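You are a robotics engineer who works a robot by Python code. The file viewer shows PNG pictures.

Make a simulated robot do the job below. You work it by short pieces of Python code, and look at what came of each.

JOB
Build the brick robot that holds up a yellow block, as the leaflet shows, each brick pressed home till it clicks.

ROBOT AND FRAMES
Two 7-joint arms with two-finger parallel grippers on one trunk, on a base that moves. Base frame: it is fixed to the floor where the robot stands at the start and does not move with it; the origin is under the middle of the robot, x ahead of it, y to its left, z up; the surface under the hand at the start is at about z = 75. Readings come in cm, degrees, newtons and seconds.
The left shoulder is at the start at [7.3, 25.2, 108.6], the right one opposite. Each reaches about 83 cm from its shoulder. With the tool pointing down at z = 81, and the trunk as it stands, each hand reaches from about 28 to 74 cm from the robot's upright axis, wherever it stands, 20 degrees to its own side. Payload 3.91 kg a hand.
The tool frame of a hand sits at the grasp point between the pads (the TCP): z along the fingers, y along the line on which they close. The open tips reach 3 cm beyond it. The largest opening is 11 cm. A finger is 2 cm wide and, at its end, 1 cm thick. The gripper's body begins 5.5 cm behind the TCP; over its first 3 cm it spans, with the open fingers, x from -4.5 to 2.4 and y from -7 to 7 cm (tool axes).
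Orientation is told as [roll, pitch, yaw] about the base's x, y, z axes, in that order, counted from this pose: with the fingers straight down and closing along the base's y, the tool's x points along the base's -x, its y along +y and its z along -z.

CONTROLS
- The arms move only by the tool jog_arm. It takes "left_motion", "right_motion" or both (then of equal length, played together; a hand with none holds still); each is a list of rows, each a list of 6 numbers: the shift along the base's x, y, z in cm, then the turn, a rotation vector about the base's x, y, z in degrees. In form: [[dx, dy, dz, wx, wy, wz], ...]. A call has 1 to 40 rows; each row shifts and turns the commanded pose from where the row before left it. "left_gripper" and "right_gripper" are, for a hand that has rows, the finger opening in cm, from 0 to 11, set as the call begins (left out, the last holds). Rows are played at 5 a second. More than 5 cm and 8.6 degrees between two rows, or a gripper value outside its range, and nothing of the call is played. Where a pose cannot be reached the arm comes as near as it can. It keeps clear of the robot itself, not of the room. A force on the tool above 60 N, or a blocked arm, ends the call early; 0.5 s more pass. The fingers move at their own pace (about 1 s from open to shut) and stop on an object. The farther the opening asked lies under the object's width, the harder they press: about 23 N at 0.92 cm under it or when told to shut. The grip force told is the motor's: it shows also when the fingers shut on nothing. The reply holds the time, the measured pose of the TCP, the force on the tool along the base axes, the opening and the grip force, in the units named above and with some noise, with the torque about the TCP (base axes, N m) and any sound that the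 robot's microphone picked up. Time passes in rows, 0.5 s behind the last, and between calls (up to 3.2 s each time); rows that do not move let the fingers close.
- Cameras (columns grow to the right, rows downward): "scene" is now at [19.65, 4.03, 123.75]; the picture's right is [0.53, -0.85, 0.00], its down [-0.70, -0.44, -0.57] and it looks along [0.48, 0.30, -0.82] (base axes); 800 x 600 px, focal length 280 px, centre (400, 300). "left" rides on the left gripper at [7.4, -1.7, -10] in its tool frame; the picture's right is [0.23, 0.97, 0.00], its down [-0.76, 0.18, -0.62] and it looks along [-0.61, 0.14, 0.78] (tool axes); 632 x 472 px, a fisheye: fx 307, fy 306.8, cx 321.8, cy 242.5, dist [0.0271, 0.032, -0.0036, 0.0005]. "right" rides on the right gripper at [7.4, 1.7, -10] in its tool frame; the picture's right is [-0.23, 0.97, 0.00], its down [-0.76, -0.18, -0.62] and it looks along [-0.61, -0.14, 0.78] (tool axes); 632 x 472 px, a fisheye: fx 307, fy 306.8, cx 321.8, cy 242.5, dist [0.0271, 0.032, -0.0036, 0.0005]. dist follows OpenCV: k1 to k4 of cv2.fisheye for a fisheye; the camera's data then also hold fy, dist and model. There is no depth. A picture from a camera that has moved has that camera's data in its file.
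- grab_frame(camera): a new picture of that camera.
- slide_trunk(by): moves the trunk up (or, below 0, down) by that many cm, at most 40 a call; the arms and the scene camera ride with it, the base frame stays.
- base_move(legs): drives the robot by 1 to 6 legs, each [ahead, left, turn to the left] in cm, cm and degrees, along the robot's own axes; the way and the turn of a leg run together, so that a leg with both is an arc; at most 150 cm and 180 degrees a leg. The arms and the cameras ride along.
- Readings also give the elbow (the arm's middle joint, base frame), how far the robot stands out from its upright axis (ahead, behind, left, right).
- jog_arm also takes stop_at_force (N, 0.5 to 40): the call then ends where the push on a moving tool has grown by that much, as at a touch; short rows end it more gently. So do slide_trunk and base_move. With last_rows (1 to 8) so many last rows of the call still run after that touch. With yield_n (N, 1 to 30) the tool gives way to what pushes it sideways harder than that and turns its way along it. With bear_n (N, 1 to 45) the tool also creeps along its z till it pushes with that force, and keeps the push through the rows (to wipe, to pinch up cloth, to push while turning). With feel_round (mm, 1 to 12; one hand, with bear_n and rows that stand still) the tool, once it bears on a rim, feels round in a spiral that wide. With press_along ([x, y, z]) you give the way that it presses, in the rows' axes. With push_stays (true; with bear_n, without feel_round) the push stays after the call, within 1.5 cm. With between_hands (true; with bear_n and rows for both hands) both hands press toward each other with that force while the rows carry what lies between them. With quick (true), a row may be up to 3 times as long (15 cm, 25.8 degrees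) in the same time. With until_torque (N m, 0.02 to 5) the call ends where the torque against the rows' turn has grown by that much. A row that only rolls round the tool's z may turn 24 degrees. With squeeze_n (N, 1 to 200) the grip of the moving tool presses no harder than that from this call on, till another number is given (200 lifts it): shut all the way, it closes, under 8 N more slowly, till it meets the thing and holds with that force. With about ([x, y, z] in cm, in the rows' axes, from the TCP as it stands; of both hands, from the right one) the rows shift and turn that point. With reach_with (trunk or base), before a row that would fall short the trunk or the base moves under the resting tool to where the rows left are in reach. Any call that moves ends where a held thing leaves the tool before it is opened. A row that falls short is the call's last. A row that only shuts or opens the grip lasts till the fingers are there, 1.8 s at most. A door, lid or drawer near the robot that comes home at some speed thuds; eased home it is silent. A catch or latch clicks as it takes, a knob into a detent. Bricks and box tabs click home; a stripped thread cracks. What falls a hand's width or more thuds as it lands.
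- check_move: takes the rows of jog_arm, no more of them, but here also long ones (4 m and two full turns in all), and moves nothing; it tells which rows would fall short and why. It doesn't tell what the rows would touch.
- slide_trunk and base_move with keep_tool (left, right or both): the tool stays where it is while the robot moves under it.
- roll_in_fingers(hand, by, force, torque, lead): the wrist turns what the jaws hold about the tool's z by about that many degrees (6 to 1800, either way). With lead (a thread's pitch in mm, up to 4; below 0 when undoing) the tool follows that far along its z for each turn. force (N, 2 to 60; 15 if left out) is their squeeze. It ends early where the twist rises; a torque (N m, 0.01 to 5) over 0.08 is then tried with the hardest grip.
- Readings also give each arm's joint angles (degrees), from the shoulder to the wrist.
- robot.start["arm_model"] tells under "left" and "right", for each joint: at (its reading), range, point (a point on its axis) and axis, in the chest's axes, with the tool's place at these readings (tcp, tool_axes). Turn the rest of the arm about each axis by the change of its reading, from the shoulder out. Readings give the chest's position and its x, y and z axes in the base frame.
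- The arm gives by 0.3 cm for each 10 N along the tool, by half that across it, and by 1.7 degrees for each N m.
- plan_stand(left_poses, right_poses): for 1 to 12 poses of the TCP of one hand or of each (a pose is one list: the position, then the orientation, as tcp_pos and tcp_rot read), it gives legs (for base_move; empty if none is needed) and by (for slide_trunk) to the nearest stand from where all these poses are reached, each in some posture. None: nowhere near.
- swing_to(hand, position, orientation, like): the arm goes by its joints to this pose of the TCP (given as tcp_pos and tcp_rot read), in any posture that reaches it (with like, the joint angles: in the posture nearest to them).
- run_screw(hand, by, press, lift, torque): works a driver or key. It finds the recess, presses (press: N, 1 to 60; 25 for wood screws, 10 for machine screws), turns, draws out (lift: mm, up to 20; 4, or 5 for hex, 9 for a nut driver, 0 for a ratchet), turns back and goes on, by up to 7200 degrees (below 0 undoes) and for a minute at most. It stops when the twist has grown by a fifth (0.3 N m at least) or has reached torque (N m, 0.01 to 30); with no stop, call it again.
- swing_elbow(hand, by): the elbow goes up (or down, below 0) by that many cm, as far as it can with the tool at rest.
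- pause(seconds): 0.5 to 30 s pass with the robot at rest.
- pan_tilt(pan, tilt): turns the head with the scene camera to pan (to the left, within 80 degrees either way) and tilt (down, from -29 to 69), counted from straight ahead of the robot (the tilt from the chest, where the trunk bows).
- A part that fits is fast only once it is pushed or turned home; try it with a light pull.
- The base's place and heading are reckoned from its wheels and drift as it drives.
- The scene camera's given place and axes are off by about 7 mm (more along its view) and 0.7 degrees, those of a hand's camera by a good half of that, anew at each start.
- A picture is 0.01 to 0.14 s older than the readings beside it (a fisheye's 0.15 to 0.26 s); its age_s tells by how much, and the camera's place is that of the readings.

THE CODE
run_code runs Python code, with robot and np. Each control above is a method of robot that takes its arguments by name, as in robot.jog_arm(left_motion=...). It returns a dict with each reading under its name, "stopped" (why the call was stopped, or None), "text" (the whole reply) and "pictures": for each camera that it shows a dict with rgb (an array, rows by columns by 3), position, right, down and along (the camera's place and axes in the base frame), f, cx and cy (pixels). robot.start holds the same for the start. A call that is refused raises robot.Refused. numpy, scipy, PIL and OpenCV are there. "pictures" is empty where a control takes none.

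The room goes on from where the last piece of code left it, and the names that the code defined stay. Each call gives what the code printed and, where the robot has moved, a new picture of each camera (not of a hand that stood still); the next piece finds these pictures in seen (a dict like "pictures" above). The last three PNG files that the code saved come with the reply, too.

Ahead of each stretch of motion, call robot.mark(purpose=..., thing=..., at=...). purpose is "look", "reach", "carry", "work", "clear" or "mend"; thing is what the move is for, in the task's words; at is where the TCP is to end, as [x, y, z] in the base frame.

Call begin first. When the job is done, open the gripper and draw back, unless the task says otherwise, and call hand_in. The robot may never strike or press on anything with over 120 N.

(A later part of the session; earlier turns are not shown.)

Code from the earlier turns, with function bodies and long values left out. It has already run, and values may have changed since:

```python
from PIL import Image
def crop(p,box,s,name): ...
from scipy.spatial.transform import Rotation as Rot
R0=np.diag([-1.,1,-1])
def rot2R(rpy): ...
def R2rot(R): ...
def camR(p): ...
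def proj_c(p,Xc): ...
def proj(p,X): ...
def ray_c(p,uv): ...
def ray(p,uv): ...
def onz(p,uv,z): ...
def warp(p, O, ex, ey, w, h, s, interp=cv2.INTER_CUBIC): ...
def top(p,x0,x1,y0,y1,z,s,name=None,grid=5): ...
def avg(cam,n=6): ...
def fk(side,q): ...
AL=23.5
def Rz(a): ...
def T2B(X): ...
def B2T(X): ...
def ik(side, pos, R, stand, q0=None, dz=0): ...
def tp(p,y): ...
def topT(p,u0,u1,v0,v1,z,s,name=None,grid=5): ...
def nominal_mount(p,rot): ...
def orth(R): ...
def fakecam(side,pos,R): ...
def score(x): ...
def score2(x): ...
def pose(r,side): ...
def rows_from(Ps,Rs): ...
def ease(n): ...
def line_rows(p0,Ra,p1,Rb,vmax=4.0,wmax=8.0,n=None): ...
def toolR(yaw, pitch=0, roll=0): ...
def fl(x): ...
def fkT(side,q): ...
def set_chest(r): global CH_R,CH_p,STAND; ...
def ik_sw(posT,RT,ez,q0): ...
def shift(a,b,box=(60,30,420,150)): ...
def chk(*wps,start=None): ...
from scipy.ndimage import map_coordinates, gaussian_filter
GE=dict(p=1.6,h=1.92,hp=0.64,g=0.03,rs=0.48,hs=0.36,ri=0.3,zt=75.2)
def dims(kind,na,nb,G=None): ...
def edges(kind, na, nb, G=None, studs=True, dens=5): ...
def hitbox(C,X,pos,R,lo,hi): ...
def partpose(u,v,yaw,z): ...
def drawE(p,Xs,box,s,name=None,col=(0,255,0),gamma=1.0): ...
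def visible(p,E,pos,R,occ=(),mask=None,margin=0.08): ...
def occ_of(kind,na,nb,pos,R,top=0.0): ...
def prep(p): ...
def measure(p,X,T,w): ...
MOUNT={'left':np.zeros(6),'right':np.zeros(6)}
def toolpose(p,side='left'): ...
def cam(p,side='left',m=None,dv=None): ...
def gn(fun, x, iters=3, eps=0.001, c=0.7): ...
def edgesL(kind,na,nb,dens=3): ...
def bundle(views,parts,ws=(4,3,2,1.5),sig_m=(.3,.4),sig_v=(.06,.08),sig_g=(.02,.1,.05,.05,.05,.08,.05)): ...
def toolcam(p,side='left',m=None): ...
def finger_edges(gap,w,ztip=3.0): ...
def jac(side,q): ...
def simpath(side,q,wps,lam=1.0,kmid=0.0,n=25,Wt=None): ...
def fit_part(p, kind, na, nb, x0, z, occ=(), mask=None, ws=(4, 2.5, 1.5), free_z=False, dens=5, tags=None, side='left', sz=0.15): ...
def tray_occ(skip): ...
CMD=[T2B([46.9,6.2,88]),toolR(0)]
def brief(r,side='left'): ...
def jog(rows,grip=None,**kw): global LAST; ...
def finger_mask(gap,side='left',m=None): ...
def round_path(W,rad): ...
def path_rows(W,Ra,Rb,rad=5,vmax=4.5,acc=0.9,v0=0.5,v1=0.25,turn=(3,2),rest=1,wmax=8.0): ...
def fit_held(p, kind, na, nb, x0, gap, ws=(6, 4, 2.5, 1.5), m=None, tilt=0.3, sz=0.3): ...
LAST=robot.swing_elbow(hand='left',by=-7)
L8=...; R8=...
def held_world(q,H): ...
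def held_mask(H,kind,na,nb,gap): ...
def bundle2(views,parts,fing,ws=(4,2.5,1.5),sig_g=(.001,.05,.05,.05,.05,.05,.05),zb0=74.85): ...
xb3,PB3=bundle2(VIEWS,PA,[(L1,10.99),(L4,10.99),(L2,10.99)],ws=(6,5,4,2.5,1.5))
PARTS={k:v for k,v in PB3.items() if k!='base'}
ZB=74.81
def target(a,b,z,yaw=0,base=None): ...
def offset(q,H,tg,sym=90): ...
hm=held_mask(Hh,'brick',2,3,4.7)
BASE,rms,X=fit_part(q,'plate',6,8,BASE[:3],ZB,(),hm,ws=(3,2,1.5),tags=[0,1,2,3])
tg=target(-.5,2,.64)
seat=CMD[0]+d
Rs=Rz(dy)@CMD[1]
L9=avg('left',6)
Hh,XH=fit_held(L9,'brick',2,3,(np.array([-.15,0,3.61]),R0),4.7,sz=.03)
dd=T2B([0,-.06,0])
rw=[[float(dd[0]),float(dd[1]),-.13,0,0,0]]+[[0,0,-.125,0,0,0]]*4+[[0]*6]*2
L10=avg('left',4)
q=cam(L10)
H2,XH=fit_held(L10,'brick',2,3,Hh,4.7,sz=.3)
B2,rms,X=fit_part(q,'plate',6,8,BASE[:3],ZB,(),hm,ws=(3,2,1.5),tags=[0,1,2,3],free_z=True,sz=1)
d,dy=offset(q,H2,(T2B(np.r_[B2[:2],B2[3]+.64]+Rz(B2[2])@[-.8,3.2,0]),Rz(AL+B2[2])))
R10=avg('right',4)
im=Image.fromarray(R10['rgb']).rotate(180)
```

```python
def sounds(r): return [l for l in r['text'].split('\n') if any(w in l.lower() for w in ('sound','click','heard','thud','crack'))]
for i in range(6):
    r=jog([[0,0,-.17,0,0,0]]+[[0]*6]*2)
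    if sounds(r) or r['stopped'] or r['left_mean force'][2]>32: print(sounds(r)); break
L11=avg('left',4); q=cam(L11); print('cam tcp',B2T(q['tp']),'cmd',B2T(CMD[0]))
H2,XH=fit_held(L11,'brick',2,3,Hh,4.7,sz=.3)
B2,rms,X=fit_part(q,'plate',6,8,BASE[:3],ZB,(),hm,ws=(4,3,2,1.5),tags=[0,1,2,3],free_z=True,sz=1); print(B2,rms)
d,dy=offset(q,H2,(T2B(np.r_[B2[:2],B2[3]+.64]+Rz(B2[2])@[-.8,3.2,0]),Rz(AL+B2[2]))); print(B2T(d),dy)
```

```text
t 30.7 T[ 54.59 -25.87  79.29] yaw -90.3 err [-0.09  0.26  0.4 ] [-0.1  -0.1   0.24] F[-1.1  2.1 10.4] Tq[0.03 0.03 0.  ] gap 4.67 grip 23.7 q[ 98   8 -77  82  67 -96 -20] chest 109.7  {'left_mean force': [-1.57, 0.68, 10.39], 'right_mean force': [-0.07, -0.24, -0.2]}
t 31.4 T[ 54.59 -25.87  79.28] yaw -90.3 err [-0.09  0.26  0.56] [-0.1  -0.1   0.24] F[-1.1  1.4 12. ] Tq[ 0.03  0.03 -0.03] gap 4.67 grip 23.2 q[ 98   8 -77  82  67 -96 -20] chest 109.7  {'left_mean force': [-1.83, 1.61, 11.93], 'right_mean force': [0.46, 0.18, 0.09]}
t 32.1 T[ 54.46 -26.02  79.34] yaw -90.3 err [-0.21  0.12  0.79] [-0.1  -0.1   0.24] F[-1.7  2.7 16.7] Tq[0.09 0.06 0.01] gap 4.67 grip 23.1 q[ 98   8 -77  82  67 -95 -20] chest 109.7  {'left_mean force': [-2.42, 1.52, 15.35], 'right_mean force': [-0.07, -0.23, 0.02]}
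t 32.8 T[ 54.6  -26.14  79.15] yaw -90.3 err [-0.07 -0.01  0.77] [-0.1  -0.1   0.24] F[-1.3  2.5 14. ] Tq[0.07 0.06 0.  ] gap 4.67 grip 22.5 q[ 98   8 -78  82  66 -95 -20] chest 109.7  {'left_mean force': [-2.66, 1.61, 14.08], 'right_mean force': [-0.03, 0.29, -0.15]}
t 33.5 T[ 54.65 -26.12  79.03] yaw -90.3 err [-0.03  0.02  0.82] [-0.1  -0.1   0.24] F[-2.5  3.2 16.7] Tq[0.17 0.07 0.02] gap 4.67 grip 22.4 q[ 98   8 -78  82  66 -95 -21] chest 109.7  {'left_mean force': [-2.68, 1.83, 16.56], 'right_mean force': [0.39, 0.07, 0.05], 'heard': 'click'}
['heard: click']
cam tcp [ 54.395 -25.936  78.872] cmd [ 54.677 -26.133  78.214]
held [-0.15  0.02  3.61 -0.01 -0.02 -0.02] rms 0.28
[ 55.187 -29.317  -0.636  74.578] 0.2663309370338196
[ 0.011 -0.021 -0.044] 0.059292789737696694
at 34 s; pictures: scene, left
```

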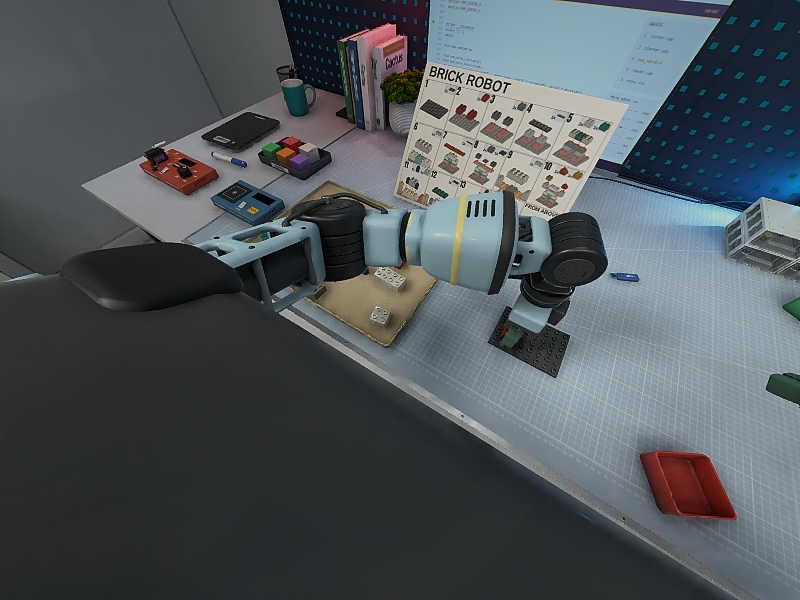

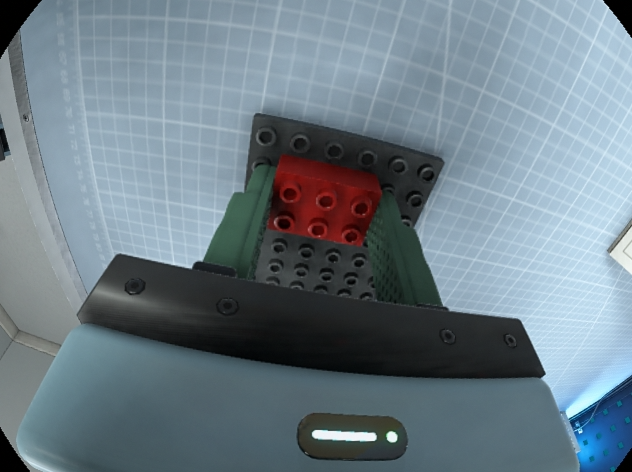

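```python
BASE=np.array([55.23,-29.42,-.66,ZB]); MODEL={'base':('plate',6,8,0,0,0,0)}   # kind,na,nb,a,b,z,yaw
MODEL['footL']=('brick',3,2,-.5,2,.64,0); PARTS.pop('redB')
def model_boxes(base=None,top=.38): return {k:occ_of(*v[:3],*target(*v[3:],base=base),top=top) for k,v in MODEL.items()}
def tray_boxes(skip=None): return {k:occ_of(*v[:3],*partpose(*v[3:6],GE['zt']),top=.38) for k,v in PARTS.items() if k!=skip}
RIM={'rimN':(T2B([39.3,14.2,75.2]),Rz(AL),np.array([-.2,-22,0]),np.array([.2,22,1.2])),'rimL':(T2B([56,35.7,75.2]),Rz(AL),np.array([-17,-.2,0]),np.array([17,.2,1.2])),'rimR':(T2B([56,-7.3,75.2]),Rz(AL),np.array([-17,-.2,0]),np.array([17,.2,1.2]))}
def hand_pts(gap):
    P=[[x,s*(gap/2+y),z] for s in (-1,1) for x in np.linspace(-1,1,5) for y in (0,.5,1) for z in (3,2.2,1.4,.7)]
    P+=[[x,s*(gap/2+y),z] for s in (-1,1) for x in (-1,0,1) for y in (0,.8,1.6) for z in (.6,-.5,-2,-4)]
    P+=[[x,y,-5.5] for x in np.linspace(-4.5,2.4,6) for y in np.linspace(-8,8,13)]+[[x,y,-7] for x in (5,7.4,10) for y in (-4.5,-1.7,1)]
    return np.array(P)
def part_pts(kind,na,nb,H):
    A,B,Ht=dims(kind,na,nb); return np.array([[a,b,z] for a in np.linspace(-A,A,2*na+1) for b in np.linspace(-B,B,2*nb+1) for z in (0,Ht)])@H[1].T+H[0]
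def clearance(rows,pts,boxes,start=None,skip0=0.0):
    p,R=start or CMD; p=p.copy(); p0=p.copy(); best={}
    for r in rows:
        r=np.array(r)
        for k in range(4):
            p=p+r[:3]/4; R=Rot.from_rotvec(r[3:]/4,degrees=True).as_matrix()@R
            if np.linalg.norm(p-p0)<skip0: continue
            X=pts@R.T+p
            for n,(c,Rb,lo,hi) in boxes.items():
                Y=(X-c)@Rb; dd=np.linalg.norm(np.maximum(np.maximum(lo-Y,Y-hi),0),axis=1).min(); best[n]=min(best.get(n,9e9),dd)
    return [(k,float(round(v,2))) for k,v in sorted(best.items(),key=lambda t:t[1])[:4]]
def play(rows,grip=None,**kw):
    t=robot.check_move(left_motion=rows)['text']; assert t.startswith('every row is in reach'),t
    r=jog(rows,grip,**kw); assert not r['stopped'],r['stopped']; return r
def grasp_pose(k,rel,dz=.62,dx=0.):
    v=PARTS[k]; R=toolR(v[5]+rel if v[0]!='round' else rel); return T2B([v[3],v[4],GE['zt']+3+dz])+R@[dx,0,0],R
def look_part(k,gap,ws=(6,4,2.5,1.5),show=True):
    global LP
    LP=avg('left',5); q=cam(LP); v=PARTS[k]; x,rms,X=fit_part(q,*v[:3],v[3:6],GE['zt'],tray_occ(k),finger_mask(gap),ws=ws if v[0]!='round' else ws[1:],tags=[0,1,2,3])
    print(k,'seen',x[:3].round(2),'map',np.round(v[3:6],2),'rms %.2f'%rms)
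    if show:
        c=proj(q,X).mean(0).astype(int); w=90 if v[2]<5 else 130; drawE(q,X,(c[0]-w,max(c[1]-w,0),c[0]+w,c[1]+w),720/(2*w),'a.png',gamma=.7)
    return x,rms
jog([[0,0,.42,0,0,0]]*2)
gp,gR=grasp_pose('redA',0); hv=gp+[0,0,3.2]
rw=[[0.]*6]*2+path_rows([CMD[0],CMD[0]+[0,0,5.5],hv+[0,0,2.5],hv],CMD[1],gR,rad=[(3,6),(6,2.2)],turn=(3.5,2))
print(len(rw),clearance(rw,hand_pts(5.8),{**model_boxes(),**tray_boxes(),**RIM},skip0=.8))
robot.mark(purpose='reach',thing='red 2x3 brick (second foot)',at=fl(gp))
play(rw,5.8); x,rms=look_part('redA',5.8)
```

```text
t 34.2 T[ 54.77 -26.16  78.99] yaw -90.3 err [ 0.09 -0.03 -0.06] [-0.1  -0.1   0.24] F[ 0.1  0.2 -0.3] Tq[-0.04 -0.    0.02] gap 4.67 grip 23.1 q[ 99   8 -79  82  68 -94 -20] chest 109.7  
20 [('footL', 0.31), ('base', 1.19), ('w3', 1.62), ('redA', 1.64)]
t 38.8 T[58.34  2.91 82.06] yaw -0.8 err [0.07 0.07 0.  ] [-0.3  -0.1  -0.23] F[-0.9  0.   1.2] Tq[0.01 0.02 0.  ] gap 5.80 grip 0.0 q[ 91  44 -60  93  70 -99  41] chest 109.7  
redA seen [58.26  3.   -0.84] map [58.26  2.84 -0.57] rms 0.35
at 39 s; pictures: scene, left, a.png
```

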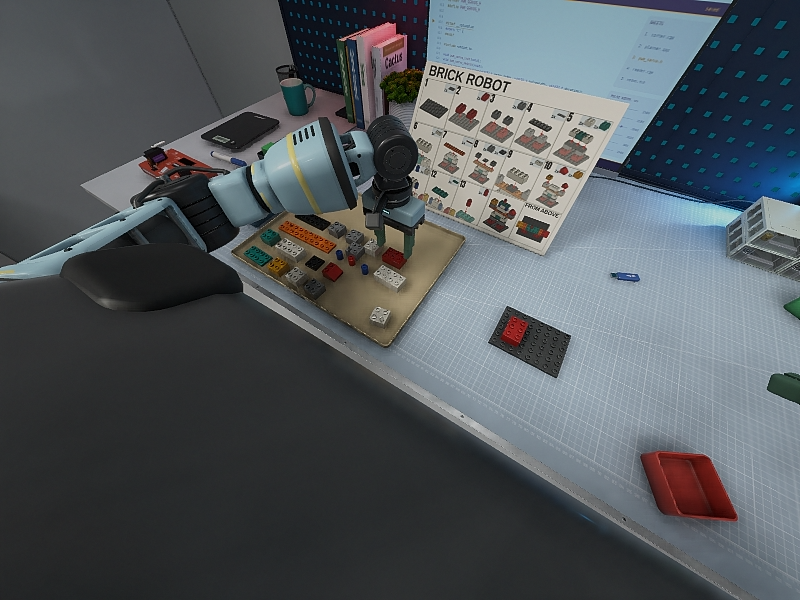

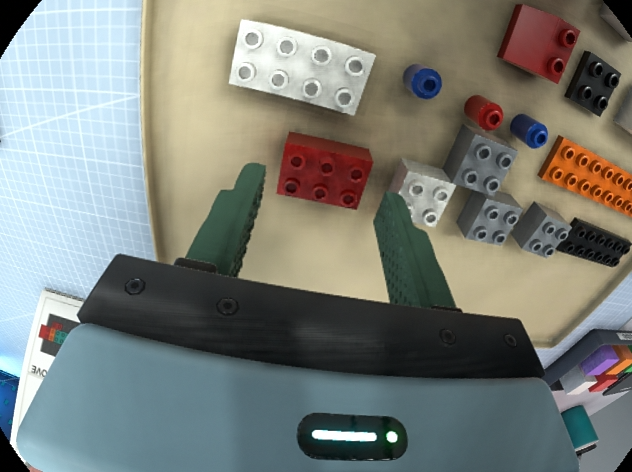

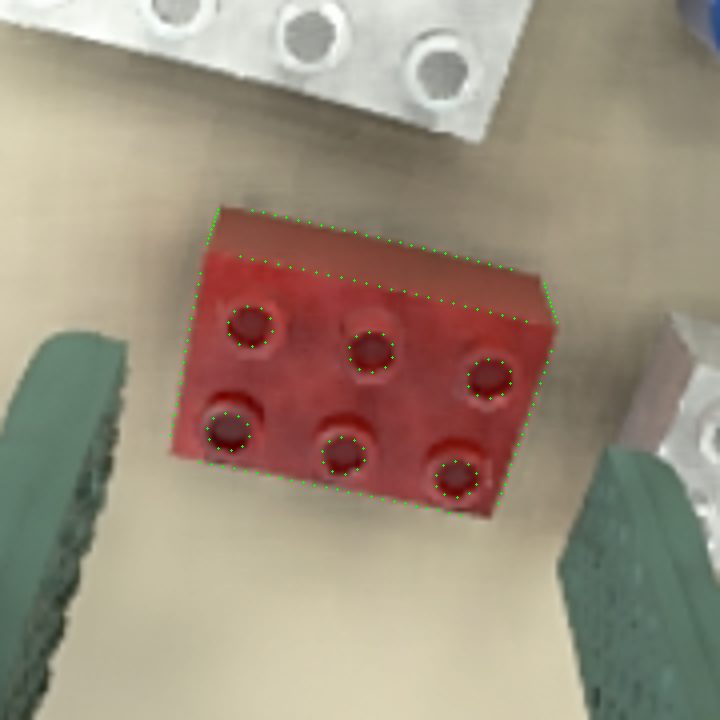

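```python
def camC(p):
    q=cam(p); d=CMD[0]-q['tp']; q['position']=q['position']+d; q['tp']=CMD[0].copy(); return q
def look_part(k,gap,ws=(6,4,2.5,1.5),show=True,p=None):
    global LP
    LP=p or avg('left',5); q=camC(LP); v=PARTS[k]; x,rms,X=fit_part(q,*v[:3],v[3:6],GE['zt'],tray_occ(k),finger_mask(gap),ws=ws if v[0]!='round' else ws[1:],tags=[0,1,2,3])
    xz=fit_part(q,*v[:3],x[:3],GE['zt'],tray_occ(k),finger_mask(gap),ws=(2,1.5),tags=[0,1,2,3],free_z=True,sz=1)[0]
    print(k,'seen',x[:3].round(2),'map',np.round(v[3:6],2),'rms %.2f'%rms,'free z',xz.round(2))
    if show:
        c=proj(q,X).mean(0).astype(int); w=90 if v[2]<5 else 130; drawE(q,X,(c[0]-w,max(c[1]-w,0),c[0]+w,c[1]+w),720/(2*w),'a.png',gamma=.7)
    return x,rms
def grasp(k,rel,x=None,dz=.62,dx=0.,**kw):
    global HOLD
    if x is not None:
        assert np.hypot(*(x[:2]-np.array(PARTS[k][3:5])))<.45; PARTS[k][3:6]=list(x[:3])
    gp,gR=grasp_pose(k,rel,dz,dx)
    if np.linalg.norm(gp-CMD[0])>.05:
        rw=path_rows([CMD[0],gp+[0,0,min(2.2,(CMD[0]-gp)[2]*.7)],gp],CMD[1],gR,rad=[(.6,.6)],vmax=1.3,v0=.5,v1=.3,turn=(0,1),rest=0)
        print('clear',clearance(rw,hand_pts(LAST['left_finger_gap']),{**tray_boxes(),**RIM})); play(rw)
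    r=jog([[0.]*6],0.0,**kw); v=PARTS[k]; pos,R=partpose(*v[3:6],GE['zt']); w=2*dims(*v[:3])[0 if rel%180 else 1]
    assert abs(r['left_finger_gap']-w)<.35,('gap',w)
    Rt=CMD[1].T@R if v[0]!='round' else R0
    HOLD=dict(name=k,kind=v[:3],H=(np.array([-dx,0,3+dz]),Rt),gap=r['left_finger_gap']); PARTS.pop(k); return r
def seat_pose(name,rel=-90):
    a,b,z=PLAN[name][3:6]; tp_,_=target(a,b,z); R=toolR(BASE[2]+rel); return tp_-R@HOLD['H'][0],R
def carry(name,rel=-90,hover=1.6,lift=4.5,over=2.5):
    sp,sR=seat_pose(name,rel); hv=sp+[0,0,hover]; z1=max(CMD[0][2]+lift,0); top_=hv+[0,0,over]
    W=[CMD[0],np.r_[CMD[0][:2],max(z1,min(top_[2],z1+.45*(top_[2]-z1)))],top_,hv]
    rw=path_rows(W,CMD[1],sR,rad=[(W[1][2]-CMD[0][2]-2.0,8),(6,over-.3)],turn=(3.5,2.5),rest=2)
    P=np.vstack([hand_pts(HOLD['gap']),part_pts(*HOLD['kind'],HOLD['H'])])
    cl=clearance(rw,P,{**model_boxes(),**tray_boxes(),**RIM},skip0=.3); print(len(rw),'clear',cl); assert cl[0][1]>.1
    robot.mark(purpose='carry',thing=LABEL[name],at=fl(sp)); play(rw)
Z=np.cumsum([0,.64,1.92,1.92,.64,1.92,1.92,.64,.64,1.92,1.92,.64])
PLAN={'footR':('brick',3,2,-.5,-2,Z[1],0),'legL':('brick',2,2,0,2,Z[2],0),'legR':('brick',2,2,0,-2,Z[2],0),'hips':('plate',2,6,0,0,Z[3],0),
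'torL':('brick',2,2,0,2,Z[4],0),'torM':('brick',2,2,0,0,Z[4],0),'torR':('brick',2,2,0,-2,Z[4],0),'chest':('brick',2,4,0,0,Z[5],0),'arms':('plate',2,10,0,0,Z[6],0),
'handL':('brick',2,2,0,4,Z[7],0),'handR':('brick',2,2,0,-4,Z[7],0),'neck':('plate',2,2,0,0,Z[7],0),'head':('brick',2,4,0,0,Z[8],0),
'yellow':('brick',2,2,0,4,Z[7]+1.92,0),'slope':('slope',2,2,0,-4,Z[7]+1.92,0),'eyeL':('round',1,1,-.5,1.5,Z[9],0),'eyeR':('round',1,1,-.5,-1.5,Z[9],0),'face':('brick',2,2,0,0,Z[9],0),
'cap':('plate',2,4,0,0,Z[10],0),'ant':('round',1,1,.5,.5,Z[11],0)}
LABEL={'footR':'red 2x3 brick (second foot)','legL':'grey 2x2 brick (left leg)','legR':'grey 2x2 brick (right leg)','hips':'black 2x6 plate (hips)','torL':'white 2x2 brick (body, left)','torM':'teal 2x2 brick (body, middle)','torR':'white 2x2 brick (body, right)',
'chest':'white 2x4 brick (chest)','arms':'orange 2x10 plate (arms)','handL':'grey 2x2 brick (left hand)','handR':'grey 2x2 brick (right hand)','neck':'black 2x2 plate (neck)','head':'white 2x4 brick (head)','yellow':'yellow block','slope':'red slope brick',
'eyeL':'blue round brick (left eye)','eyeR':'blue round brick (right eye)','face':'white 2x2 brick (face)','cap':'teal 2x4 plate (cap)','ant':'red round brick (antenna)'}
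x,rms=look_part('redA',5.8,show=False,p=LP)
grasp('redA',0,x); carry('footR')
def look_place(name,ws=(6,4,2.5,1.5),show=True,p=None,sz=.03):
    global LH,QH,BFIT
    LH=p or avg('left',6); q=QH=camC(LH); kind=HOLD['kind']
    H,XH=fit_held(LH,*kind,HOLD['H'],HOLD['gap'],sz=sz,ws=(5,3,2,1.5)); HOLD['Hfit']=H; hm=held_mask(H,*kind,HOLD['gap'])
    Es={k:edgesL(*v[:3],4)[0] for k,v in MODEL.items()}; x=BASE.copy()
    for w in ws:
        ob=[]; bx=model_boxes(x,top=0); st=model_boxes(x,top=.3)
        for k,v in MODEL.items():
            E=Es[k]; pos,R=target(*v[3:],base=x); pos=pos+[0,0,x[3]-ZB]
            ok,X,inner=visible(q,E,pos,R,[(o[0]+[0,0,x[3]-ZB],o[1],o[2]-[.03,.03,0],o[3]+[.03,.03,0]) for j,o in bx.items() if j!=k],hm)
            ok&=E[:,12]<(3 if w>2.6 else 4)
            for j,o in bx.items():   # studs and edges buried under or flush with a neighbour
                if j!=k: Y=(X-[0,0,x[3]-ZB]-o[0])@o[1]; ok&=~np.all((Y>o[2]+[.1,.1,-.1])&(Y<o[3]+[-.1,-.1,-.1]),1)
            if ok.sum()<3: continue
            m,n,wt=measure(q,X[ok],E[ok,3:6]@R.T,w); wt*=np.where(E[ok,12]>=3,.8,1)*(1 if v[5]>PLAN[name][5]-4 else .6)
            ob.append((E[ok,:3]@Rz(v[6]).T+[v[3]*1.6,v[4]*1.6,v[5]],m,n,wt))
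        Em,m,n,wt=[np.concatenate([o[i] for o in ob]) for i in range(4)]
        W_=lambda x:Em@Rz(AL+x[2]).T+T2B([x[0],x[1],x[3]])
        def fun(x): return wt*np.sum((proj(q,W_(x))-m)*n,1),(x-BASE)/np.array([1,1,3,.02 if w>2.6 else .06])
        x,sd=gn(fun,x,2,eps=1e-4)
    r=fun(x)[0]; BFIT=x; tg=target(*PLAN[name][3:],base=x); tg=(tg[0]+[0,0,x[3]-ZB],tg[1])
    d,dy=offset(q,H,tg,sym=90 if kind[0]!='round' else 0)
    print('model',x.round(2),'was',BASE.round(2),'rms %.2f n %d'%(np.sqrt(np.sum(np.minimum(r**2,1))/np.sum(wt**2)),len(r)),'-> shift',B2T(d).round(2),'turn %.2f'%dy)
    if show: drawE(q,[W_(x),q['tp']+XH@q['tR'].T],(205,70,475,310),4,'a.png',gamma=.7)
    return d,dy
d,dy=look_place('footR')
```

```text
redA seen [58.31  2.85 -0.84] map [58.26  2.84 -0.57] rms 0.34 free z [58.36  2.86 -0.72 75.12]
clear [('w3', 0.46), ('redA', 0.52), ('g4', 2.89), ('w4a', 2.98)]
t 39.9 T[58.32  2.99 78.78] yaw -0.7 err [ 0.01  0.14 -0.08] [-0.3  -0.1   0.14] F[0.5 0.1 0.4] Tq[-0.02  0.03 -0.02] gap 5.80 grip 0.2 q[ 89  43 -61  92  67 -96  40] chest 109.7  
t 40.9 T[58.31  3.   78.76] yaw -0.8 err [ 0.    0.14 -0.1 ] [-0.2   0.    0.04] F[-0.5  0.6  0.3] Tq[ 0.03  0.01 -0.01] gap 4.68 grip 22.7 q[ 89  43 -61  92  67 -96  40] chest 109.7  {'left_mean force': [0.05, -0.12, -0.18], 'right_mean force': [-0.01, 0.14, -0.24]}
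20 clear [('w3', 1.02), ('base', 1.25), ('footL', 1.64), ('w4a', 2.2)]
t 45.0 T[ 54.32 -32.59  80.72] yaw -90.8 err [-0.07  0.02  0.05] [ 0.1  -0.   -0.14] F[ 0.5 -1.   0.5] Tq[ 0.01 -0.02  0.02] gap 4.68 grip 22.8 q[102  -3 -79  72  68 -95 -19] chest 109.7  {'left_mean force': [-0.03, 0.32, 0.26], 'right_mean force': [0.01, -0.31, -0.53]}
held [-0.12  0.02  3.63  0.02  0.22 -0.24] rms 0.27
model [ 55.24 -29.51  -0.92  74.71] was [ 55.23 -29.42  -0.66  74.81] rms 0.64 n 473 -> shift [-0.03  0.02 -1.69] turn -0.36
at 45 s; pictures: scene, left, a.png
```

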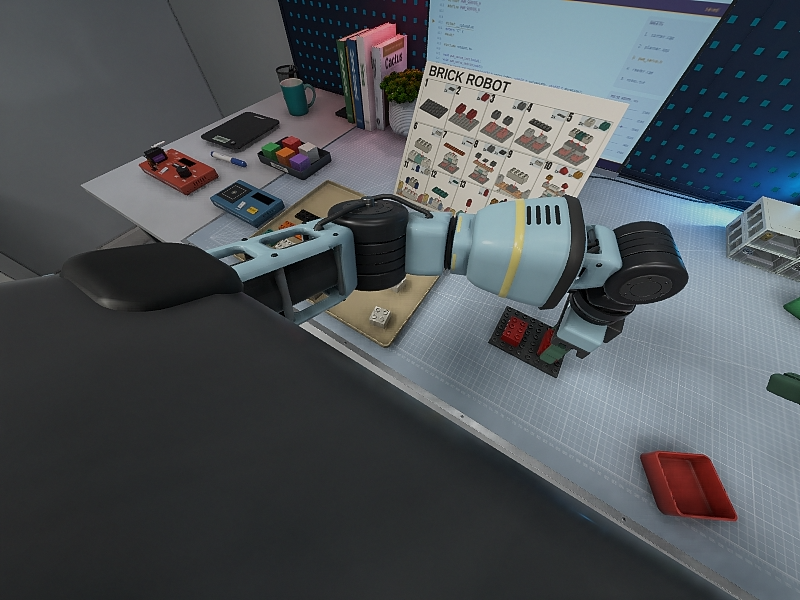

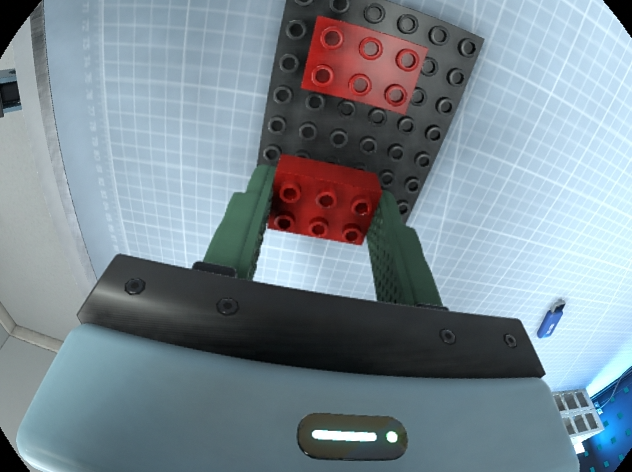

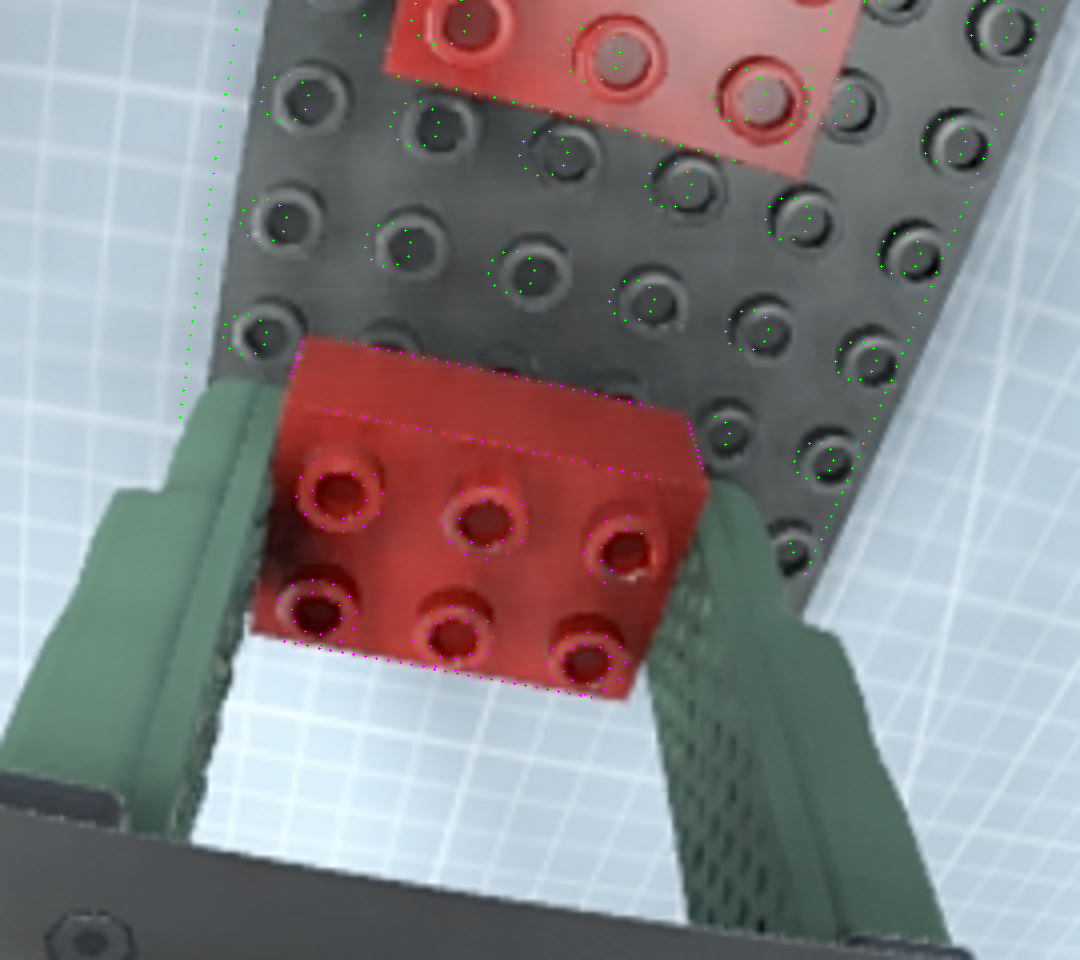

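```python
def grads(p):
    if '_g' not in p:
        F=[gaussian_filter(p['rgb'][...,c].astype(np.float32),.9) for c in range(3)]; p['_g']=[(np.gradient(f,axis=1),np.gradient(f,axis=0)) for f in F]
    return p['_g']
def escore(p,uv,n):
    s=0
    for gx,gy in grads(p): s=s+(map_coordinates(gx,[uv[...,1],uv[...,0]],order=1)*n[...,0]+map_coordinates(gy,[uv[...,1],uv[...,0]],order=1)*n[...,1])**2
    return np.minimum(np.sqrt(s),30).mean(-1)
def model_edges(q,x,hm,maxtag=3,ztop=None):
    bx=model_boxes(x,top=0); out=[]; dz=np.array([0,0,x[3]-ZB])
    for k,v in MODEL.items():
        E=edgesL(*v[:3],4)[0]; pos,R=target(*v[3:],base=x); pos=pos+dz
        ok,X,inner=visible(q,E,pos,R,[(o[0]+dz,o[1],o[2]-[.03,.03,0],o[3]+[.03,.03,0]) for j,o in bx.items() if j!=k],hm); ok&=E[:,12]<=maxtag
        for j,o in bx.items():
            if j!=k: Y=(X-dz-o[0])@o[1]; ok&=~np.all((Y>o[2]+[.1,.1,-.1])&(Y<o[3]+[-.1,-.1,-.1]),1)
        wgt=np.where(E[ok,12]>=3,.8,1)*(1 if ztop is None or v[5]>ztop-4 else .5)
        out.append(np.c_[E[ok,:3]@Rz(v[6]).T+[v[3]*1.6,v[4]*1.6,v[5]],E[ok,3:6]@Rz(v[6]).T,wgt])
    return np.vstack(out)
def fit_model(q,hm,x0,ztop=None,rng=.9,sz=.06):
    x=x0.copy(); Em=model_edges(q,x,hm); Wd=lambda x,E:E[:,:3]@Rz(AL+x[2]).T+T2B([x[0],x[1],x[3]]); grads(q)
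    X=Wd(x,Em); t=proj(q,X+.02*Em[:,3:6]@Rz(AL+x[2]).T)-proj(q,X); t/=np.linalg.norm(t,axis=1,keepdims=True); n=np.stack([-t[:,1],t[:,0]],1)
    gs=np.arange(-rng,rng+.01,.075); D=T2B(np.array([[a,b,0] for a in gs for b in gs])); best=(-1,)
    for dyaw in (-1.5,0,1.5):
        y=x+[0,0,dyaw,0]; sc=escore(q,proj(q,Wd(y,Em)[None]+D[:,None]),n[None]); i=sc.argmax()
        if sc[i]>best[0]: best=(sc[i],y+np.r_[B2T(D[i])[:2],0,0],np.median(sc))
    x=best[1]
    for w in (2.5,2,1.5):
        Em=model_edges(q,x,hm,ztop=ztop); m,n,wt=measure(q,Wd(x,Em),Em[:,3:6]@Rz(AL+x[2]).T,w); wt*=Em[:,6]
        def fun(x): return wt*np.sum((proj(q,Wd(x,Em))-m)*n,1),(x-x0)/np.array([1,1,3,sz])
        x,sd=gn(fun,x,2,eps=1e-4)
    r=fun(x)[0]; return x,np.sqrt(np.sum(np.minimum(r**2,1))/np.sum(wt**2)),Wd(x,Em),best[0]/best[2]
def look_place(name,show=True,p=None,sz=.03):
    global LH,QH,BFIT,FITOK
    LH=p or avg('left',6); q=QH=camC(LH); kind=HOLD['kind']
    H,XH=fit_held(LH,*kind,HOLD['H'],HOLD['gap'],sz=sz,ws=(5,3,2,1.5)); HOLD['Hfit']=H; hm=held_mask(H,*kind,HOLD['gap'])
    x,rms,X,con=fit_model(q,hm,np.r_[BASE[:3],ZB],PLAN[name][5]); BFIT=x; tg=target(*PLAN[name][3:],base=x); tg=(tg[0]+[0,0,x[3]-ZB],tg[1])
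    d,dy=offset(q,H,tg,sym=90 if kind[0]!='round' else 0); FITOK=rms<.48 and con>1.5
    print('model',x.round(2),'was',BASE.round(2),'rms %.2f n %d contrast %.1f'%(rms,len(X),con),'-> shift',B2T(d).round(2),'turn %.2f'%dy)
    if show: drawE(q,[X,q['tp']+XH@q['tR'].T],(205,30,485,310),3.8,'a.png',gamma=.7)
    return d,dy
d,dy=look_place('footR',p=LH); print(B2T(cam(LH)['tp']-CMD[0]))
```

```text
held [-0.12  0.02  3.63  0.02  0.22 -0.24] rms 0.27
model [ 55.55 -29.52  -1.09  74.7 ] was [ 55.23 -29.42  -0.66  74.81] rms 0.37 n 480 contrast 3.8 -> shift [ 0.28  0.02 -1.7 ] turn -0.53
[-0.187 -0.075  0.094]
at 45 s; pictures: a.png
```

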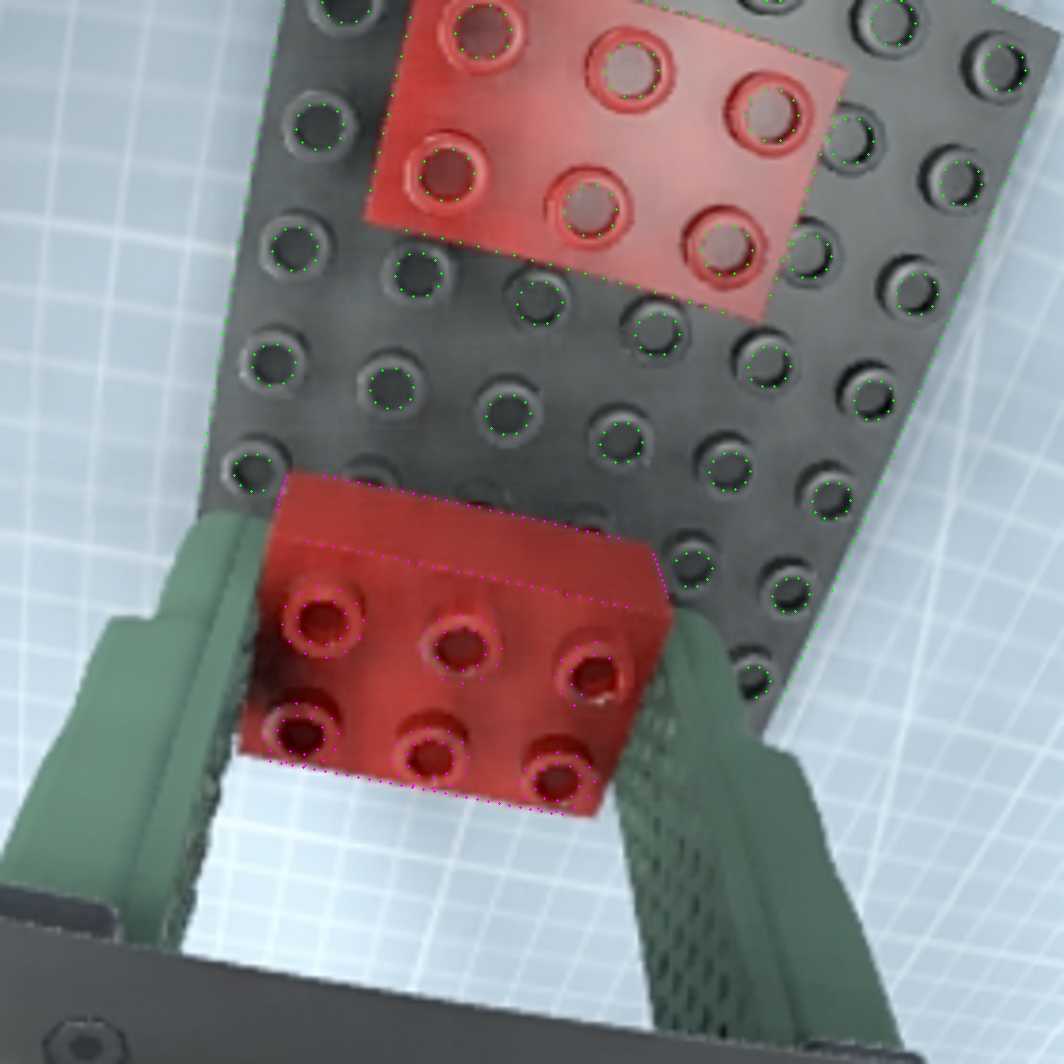

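```python
STIFF=20.
def press(name,d,dy,nst,extra=.2,step=.25,over=None):
    global SEAT,BASE,HEARD
    assert FITOK and np.hypot(*d[:2])<.8 and abs(dy)<3 and -3.5<d[2]<-.9
    SEAT=CMD[0]+d; Rs=Rz(dy)@CMD[1]; over=2.6*nst/STIFF+extra if over is None else over
    h=-d[2]; n1=max(2,int(np.ceil((h-.6)/.5))); lat=np.r_[d[:2],0]; Ps=[CMD[0]]; Rl=[CMD[1]]
    for i in range(1,n1+1):
        f=min(1,i/max(1,n1-1)); Ps.append(CMD[0]+lat*f+[0,0,-(h-.6)*(i/n1)**1.2]); Rl.append(Rz(dy*f)@CMD[1])
    n2=int(np.ceil((.6+over)/step))
    for i in range(1,n2+1): Ps.append(SEAT+[0,0,.6-(.6+over)*i/n2]); Rl.append(Rs)
    robot.mark(purpose='work',thing=LABEL[name]+', pressed home',at=fl(SEAT))
    r=play(rows_from(Ps,Rl)+[[0.]*6]); HEARD=r.get('heard'); BASE=np.r_[BFIT[:3],ZB]; return r
def verify(name,show=True):
    # gap left under the held part, from the hand camera (relative, so arm give doesn't matter)
    p=avg('left',5); q=camC(p); kind=HOLD['kind']; dz=SEAT[2]-CMD[0][2]; q['position']=q['position']+[0,0,dz]; q['tp']=q['tp']+[0,0,dz]
    H,XH=fit_held(p,*kind,HOLD['Hfit'],HOLD['gap'],sz=.15,ws=(3,2,1.5)); hm=held_mask(H,*kind,HOLD['gap'])
    x,rms,X,con=fit_model(q,hm,BFIT,PLAN[name][5],rng=.45,sz=.5); tg=target(*PLAN[name][3:],base=x); tg=(tg[0]+[0,0,x[3]-ZB],tg[1]); d,dy=offset(q,H,tg,sym=90 if kind[0]!='round' else 0)
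    print('verify: left to go',B2T(d).round(2),'turn %.2f'%dy,'model',x.round(2),'rms %.2f'%rms,'heard',HEARD)
    if show: drawE(q,[X,q['tp']+XH@q['tR'].T],(205,30,485,310),3.0,'b.png',gamma=.7)
    return d
def side_view(name='c.png',box=(370,0,560,190),s=5):
    global RV
    RV=avg('right',4); im=Image.fromarray((255*(RV['rgb']/255.)**.75).astype(np.uint8)).crop(box).rotate(180); im.resize((int(im.width*s),int(im.height*s)),Image.LANCZOS).save(name)
press('footR',d,dy,6); verify('footR'); side_view(box=(360,0,520,110),s=7)
```

```text
t 47.3 T[ 54.64 -32.65  79.05] yaw -91.4 err [-0.02 -0.05  1.06] [ 0.    0.   -0.21] F[-1.9  3.8 22.9] Tq[0.09 0.19 0.01] gap 4.68 grip 23.1 q[100  -3 -80  70  67 -93 -21] chest 109.7  {'heard': 'click'}
held [-0.08  0.01  3.5   0.02 -0.4   0.16] rms 0.49
verify: left to go [ 0.03 -0.06 -0.16] turn 0.37 model [ 55.56 -29.54  -0.97  74.67] rms 0.37 heard click
at 47 s; pictures: scene, left, b.png, c.png
```

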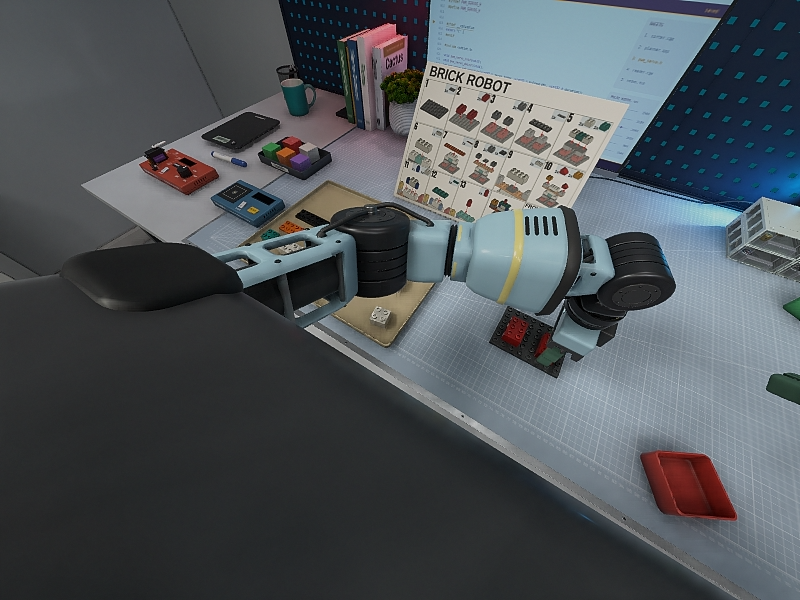

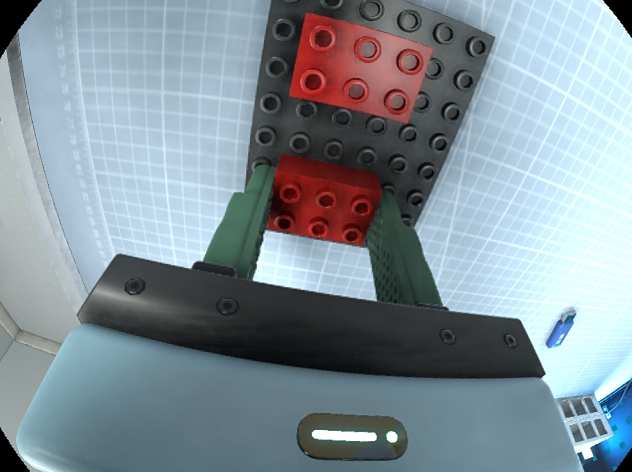

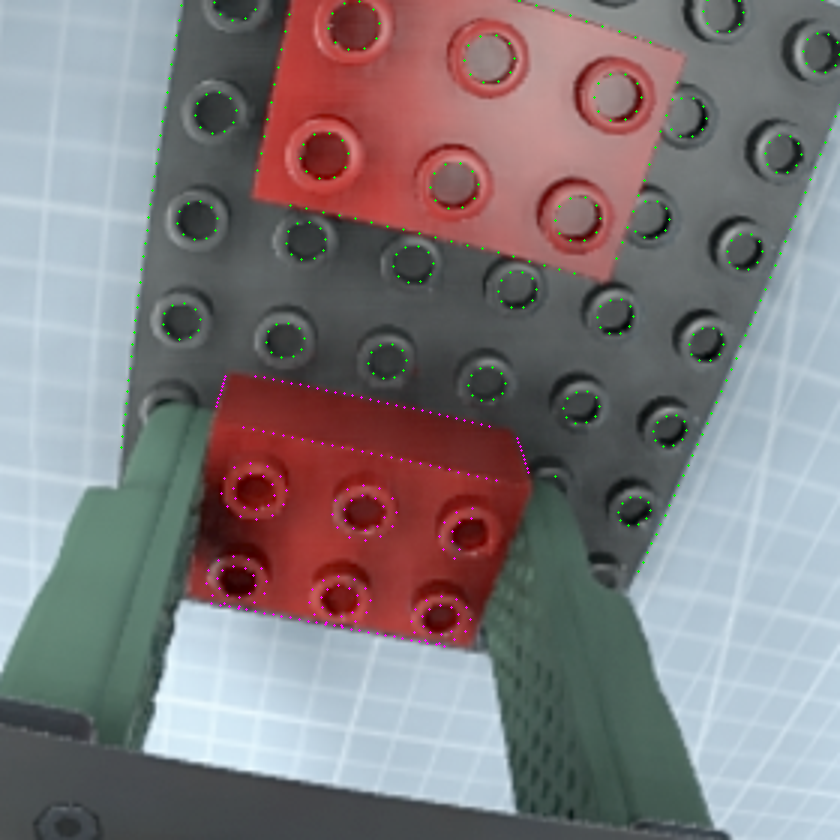

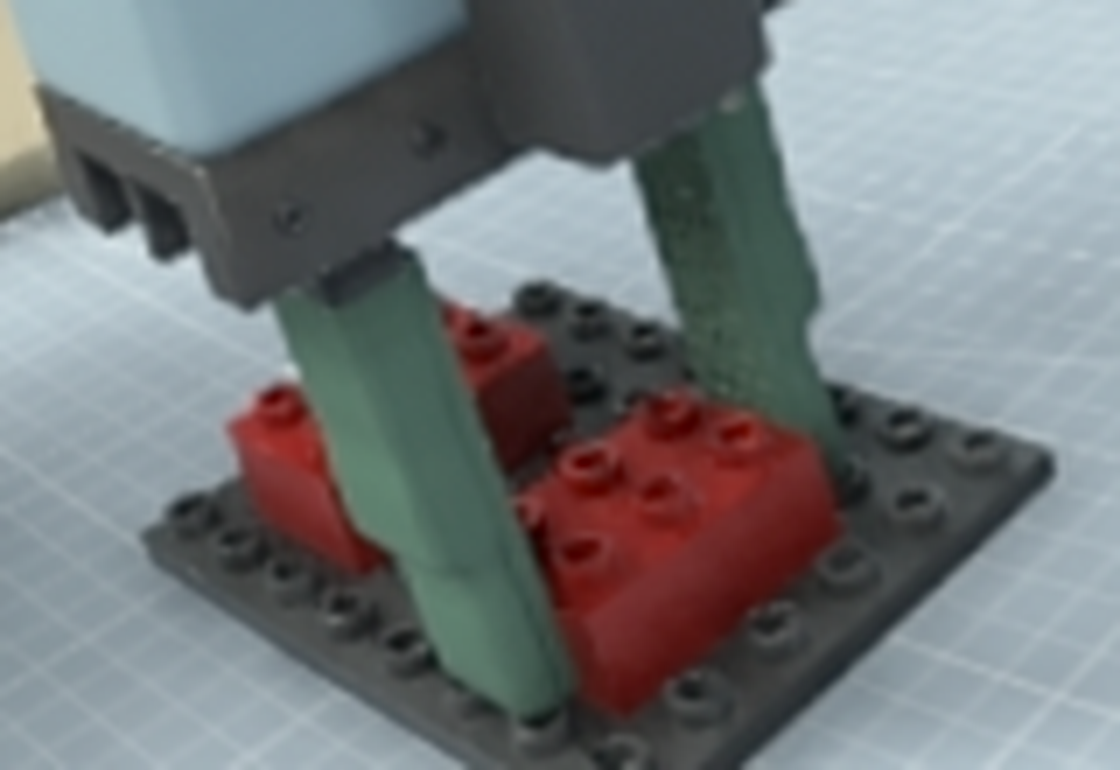

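```python
def all_boxes(): return {**model_boxes(),**tray_boxes(),**RIM}
def ease_off(name):
    assert HEARD and 'click' in HEARD
    d=SEAT+[0,0,.03]-CMD[0]; n=2 if d[2]<1.1 else 3
    robot.mark(purpose='clear',thing=LABEL[name],at=fl(SEAT+[0,0,5]))
    play([[float(x) for x in d/n]+[0,0,0]]*n); MODEL[name]=PLAN[name]
def model_top(): return ZB+max(v[5]+dims(*v[:3])[2] for v in MODEL.values())+.4
def fetch_rows(k,rel,dz=.62,dx=0.,hover=0.,start=None):
    p0,Ra=start or CMD; gp,gR=grasp_pose(k,rel,dz,dx); end=gp+[0,0,hover]; zt=max(gp[2]+5.7,84.); z1=max(model_top()+3+2.6,p0[2]+4.5)
    W=[p0,np.r_[p0[:2],z1],np.r_[end[:2],max(zt,zt+.3*(z1-zt))],end]; drop=W[2][2]-end[2]
    return path_rows(W,Ra,gR,rad=[(min(3,z1-p0[2]-2.2),6),(6,drop-max(.3,2.9-hover))],turn=(z1-p0[2]-1.5,max(2,4.2-hover)),rest=1 if hover else 0),gp,gR
def roundtrip_ok(rw,gp,gR,name):
    a,b,z=PLAN[name][3:6]; sp=target(a,b,z)[0]+[0,0,6]; p=CMD[0]+np.sum(np.array(rw)[:,:3],0)
    back=rows_from([p,gp,gp+[0,0,5],sp,sp-[0,0,3.5]],[gR,gR,gR,toolR(-90),toolR(-90)])
    return robot.check_move(left_motion=rw+back)['text']
def fetch(k,name,rel,gap,dz=.62,dx=0.,hover=0.,minclear=.2):
    rw,gp,gR=fetch_rows(k,rel,dz,dx,hover); rw=[[0.]*6]*2+rw
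    cl=clearance(rw,hand_pts(gap),all_boxes(),skip0=.5); t=roundtrip_ok(rw,gp,gR,name); print(len(rw),'clear',cl,t); assert cl[0][1]>minclear and t.startswith('every row is in reach')
    robot.mark(purpose='reach',thing=LABEL[name],at=fl(gp)); play(rw,gap)
def verify(name,show=True):
    p=avg('left',5); q=camC(p); kind=HOLD['kind']; dz=SEAT[2]-CMD[0][2]; q['position']=q['position']+[0,0,dz]; q['tp']=q['tp']+[0,0,dz]
    H=HOLD['Hfit']; H2,XH=fit_held(p,*kind,H,HOLD['gap'],sz=.15,ws=(3,2,1.5)); hm=held_mask(H,*kind,HOLD['gap']); qt=toolcam(p)
    c=np.array([0,0,dims(*kind)[2]]); px=proj(qt,H2[0]+H2[1]@c)-proj(qt,H[0]+H[1]@c)
    if np.hypot(*px)>1: H=H2
    x,rms,X,con=fit_model(q,hm,BFIT,PLAN[name][5],rng=.45,sz=.5); tg=target(*PLAN[name][3:],base=x); tg=(tg[0]+[0,0,x[3]-ZB],tg[1]); d,dy=offset(q,H,tg,sym=90 if kind[0]!='round' else 0)
    print('verify: slip px',px.round(1),'left to go',B2T(d).round(2),'turn %.2f'%dy,'model',x.round(2),'rms %.2f'%rms,'heard',HEARD)
    if show: drawE(q,[X,q['tp']+XH@q['tR'].T],(205,30,485,310),3.0,'b.png',gamma=.7)
    return d
def survey(p=None,skip=(),gap=None,upd=True,maxd=13):
    # refresh the map of tray parts near the hand from a settled picture
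    p=p or avg('left',5); q=camC(p); mk=held_mask(HOLD['H'],*HOLD['kind'],HOLD['gap']) if gap is None else finger_mask(gap); out=[]
    for k,v in PARTS.items():
        c=T2B([v[3],v[4],76.5])
        if np.linalg.norm((c-CMD[0])[:2]-(CMD[1]@[3,0,0])[:2])>maxd or k in skip: continue
        E=edgesL(*v[:3],5)[0]; ok,_,_=visible(q,E[E[:,12]==0],*partpose(*v[3:6],GE['zt']),tray_occ(k),mk)
        if ok.mean()<.75: continue
        x,rms,X=fit_part(q,*v[:3],v[3:6],GE['zt'],tray_occ(k),mk,ws=(5,3,2,1.5) if v[0]!='round' else (4,2.5,1.5),tags=[0,1,2,3]); dd=x[:3]-v[3:6]
        out.append('%s %s %.2f'%(k,dd.round(2),rms))
        if upd and rms<.47 and np.hypot(*dd[:2])<.4: v[3:6]=list(np.array(v[3:6])+.6*dd)
    print('survey',' | '.join(out))
ZB=74.73
ease_off('footR'); fetch('g2','legL',-90,5.5,hover=3.2); x,rms=look_part('g2',5.5); survey(LP,skip=['g2'],gap=5.5)
```

```text
t 48.0 T[ 54.6  -32.47  79.08] yaw -91.4 err [-0.07  0.12  0.08] [ 0.    0.   -0.21] F[-0.2 -1.5  1.7] Tq[-0.02  0.08  0.  ] gap 4.68 grip 23.2 q[100  -3 -80  71  67 -93 -21] chest 109.7  
21 clear [('footR', 0.35), ('base', 0.98), ('g2', 1.95), ('footL', 2.73)] every row is in reach
t 52.8 T[58.62 19.91 82.08] yaw -94.9 err [0.   0.21 0.02] [-0.1   0.01  0.09] F[0.  0.  0.2] Tq[-0.02  0.04 -0.01] gap 5.50 grip 0.1 q[ 96  59 -67  81  78 -90 -76] chest 109.6  
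g2 seen [58.53 19.66 -5.42] map [58.62 19.7  -4.99] rms 0.61 free z [58.54 19.51 -4.94 74.87]
survey g3 [-0.11  0.07  0.03] 0.49 | w4b [ 0.1  -0.08  0.1 ] 0.61 | blk2 [ 0.07 -0.04  0.2 ] 0.57
at 53 s; pictures: scene, left, a.png
```

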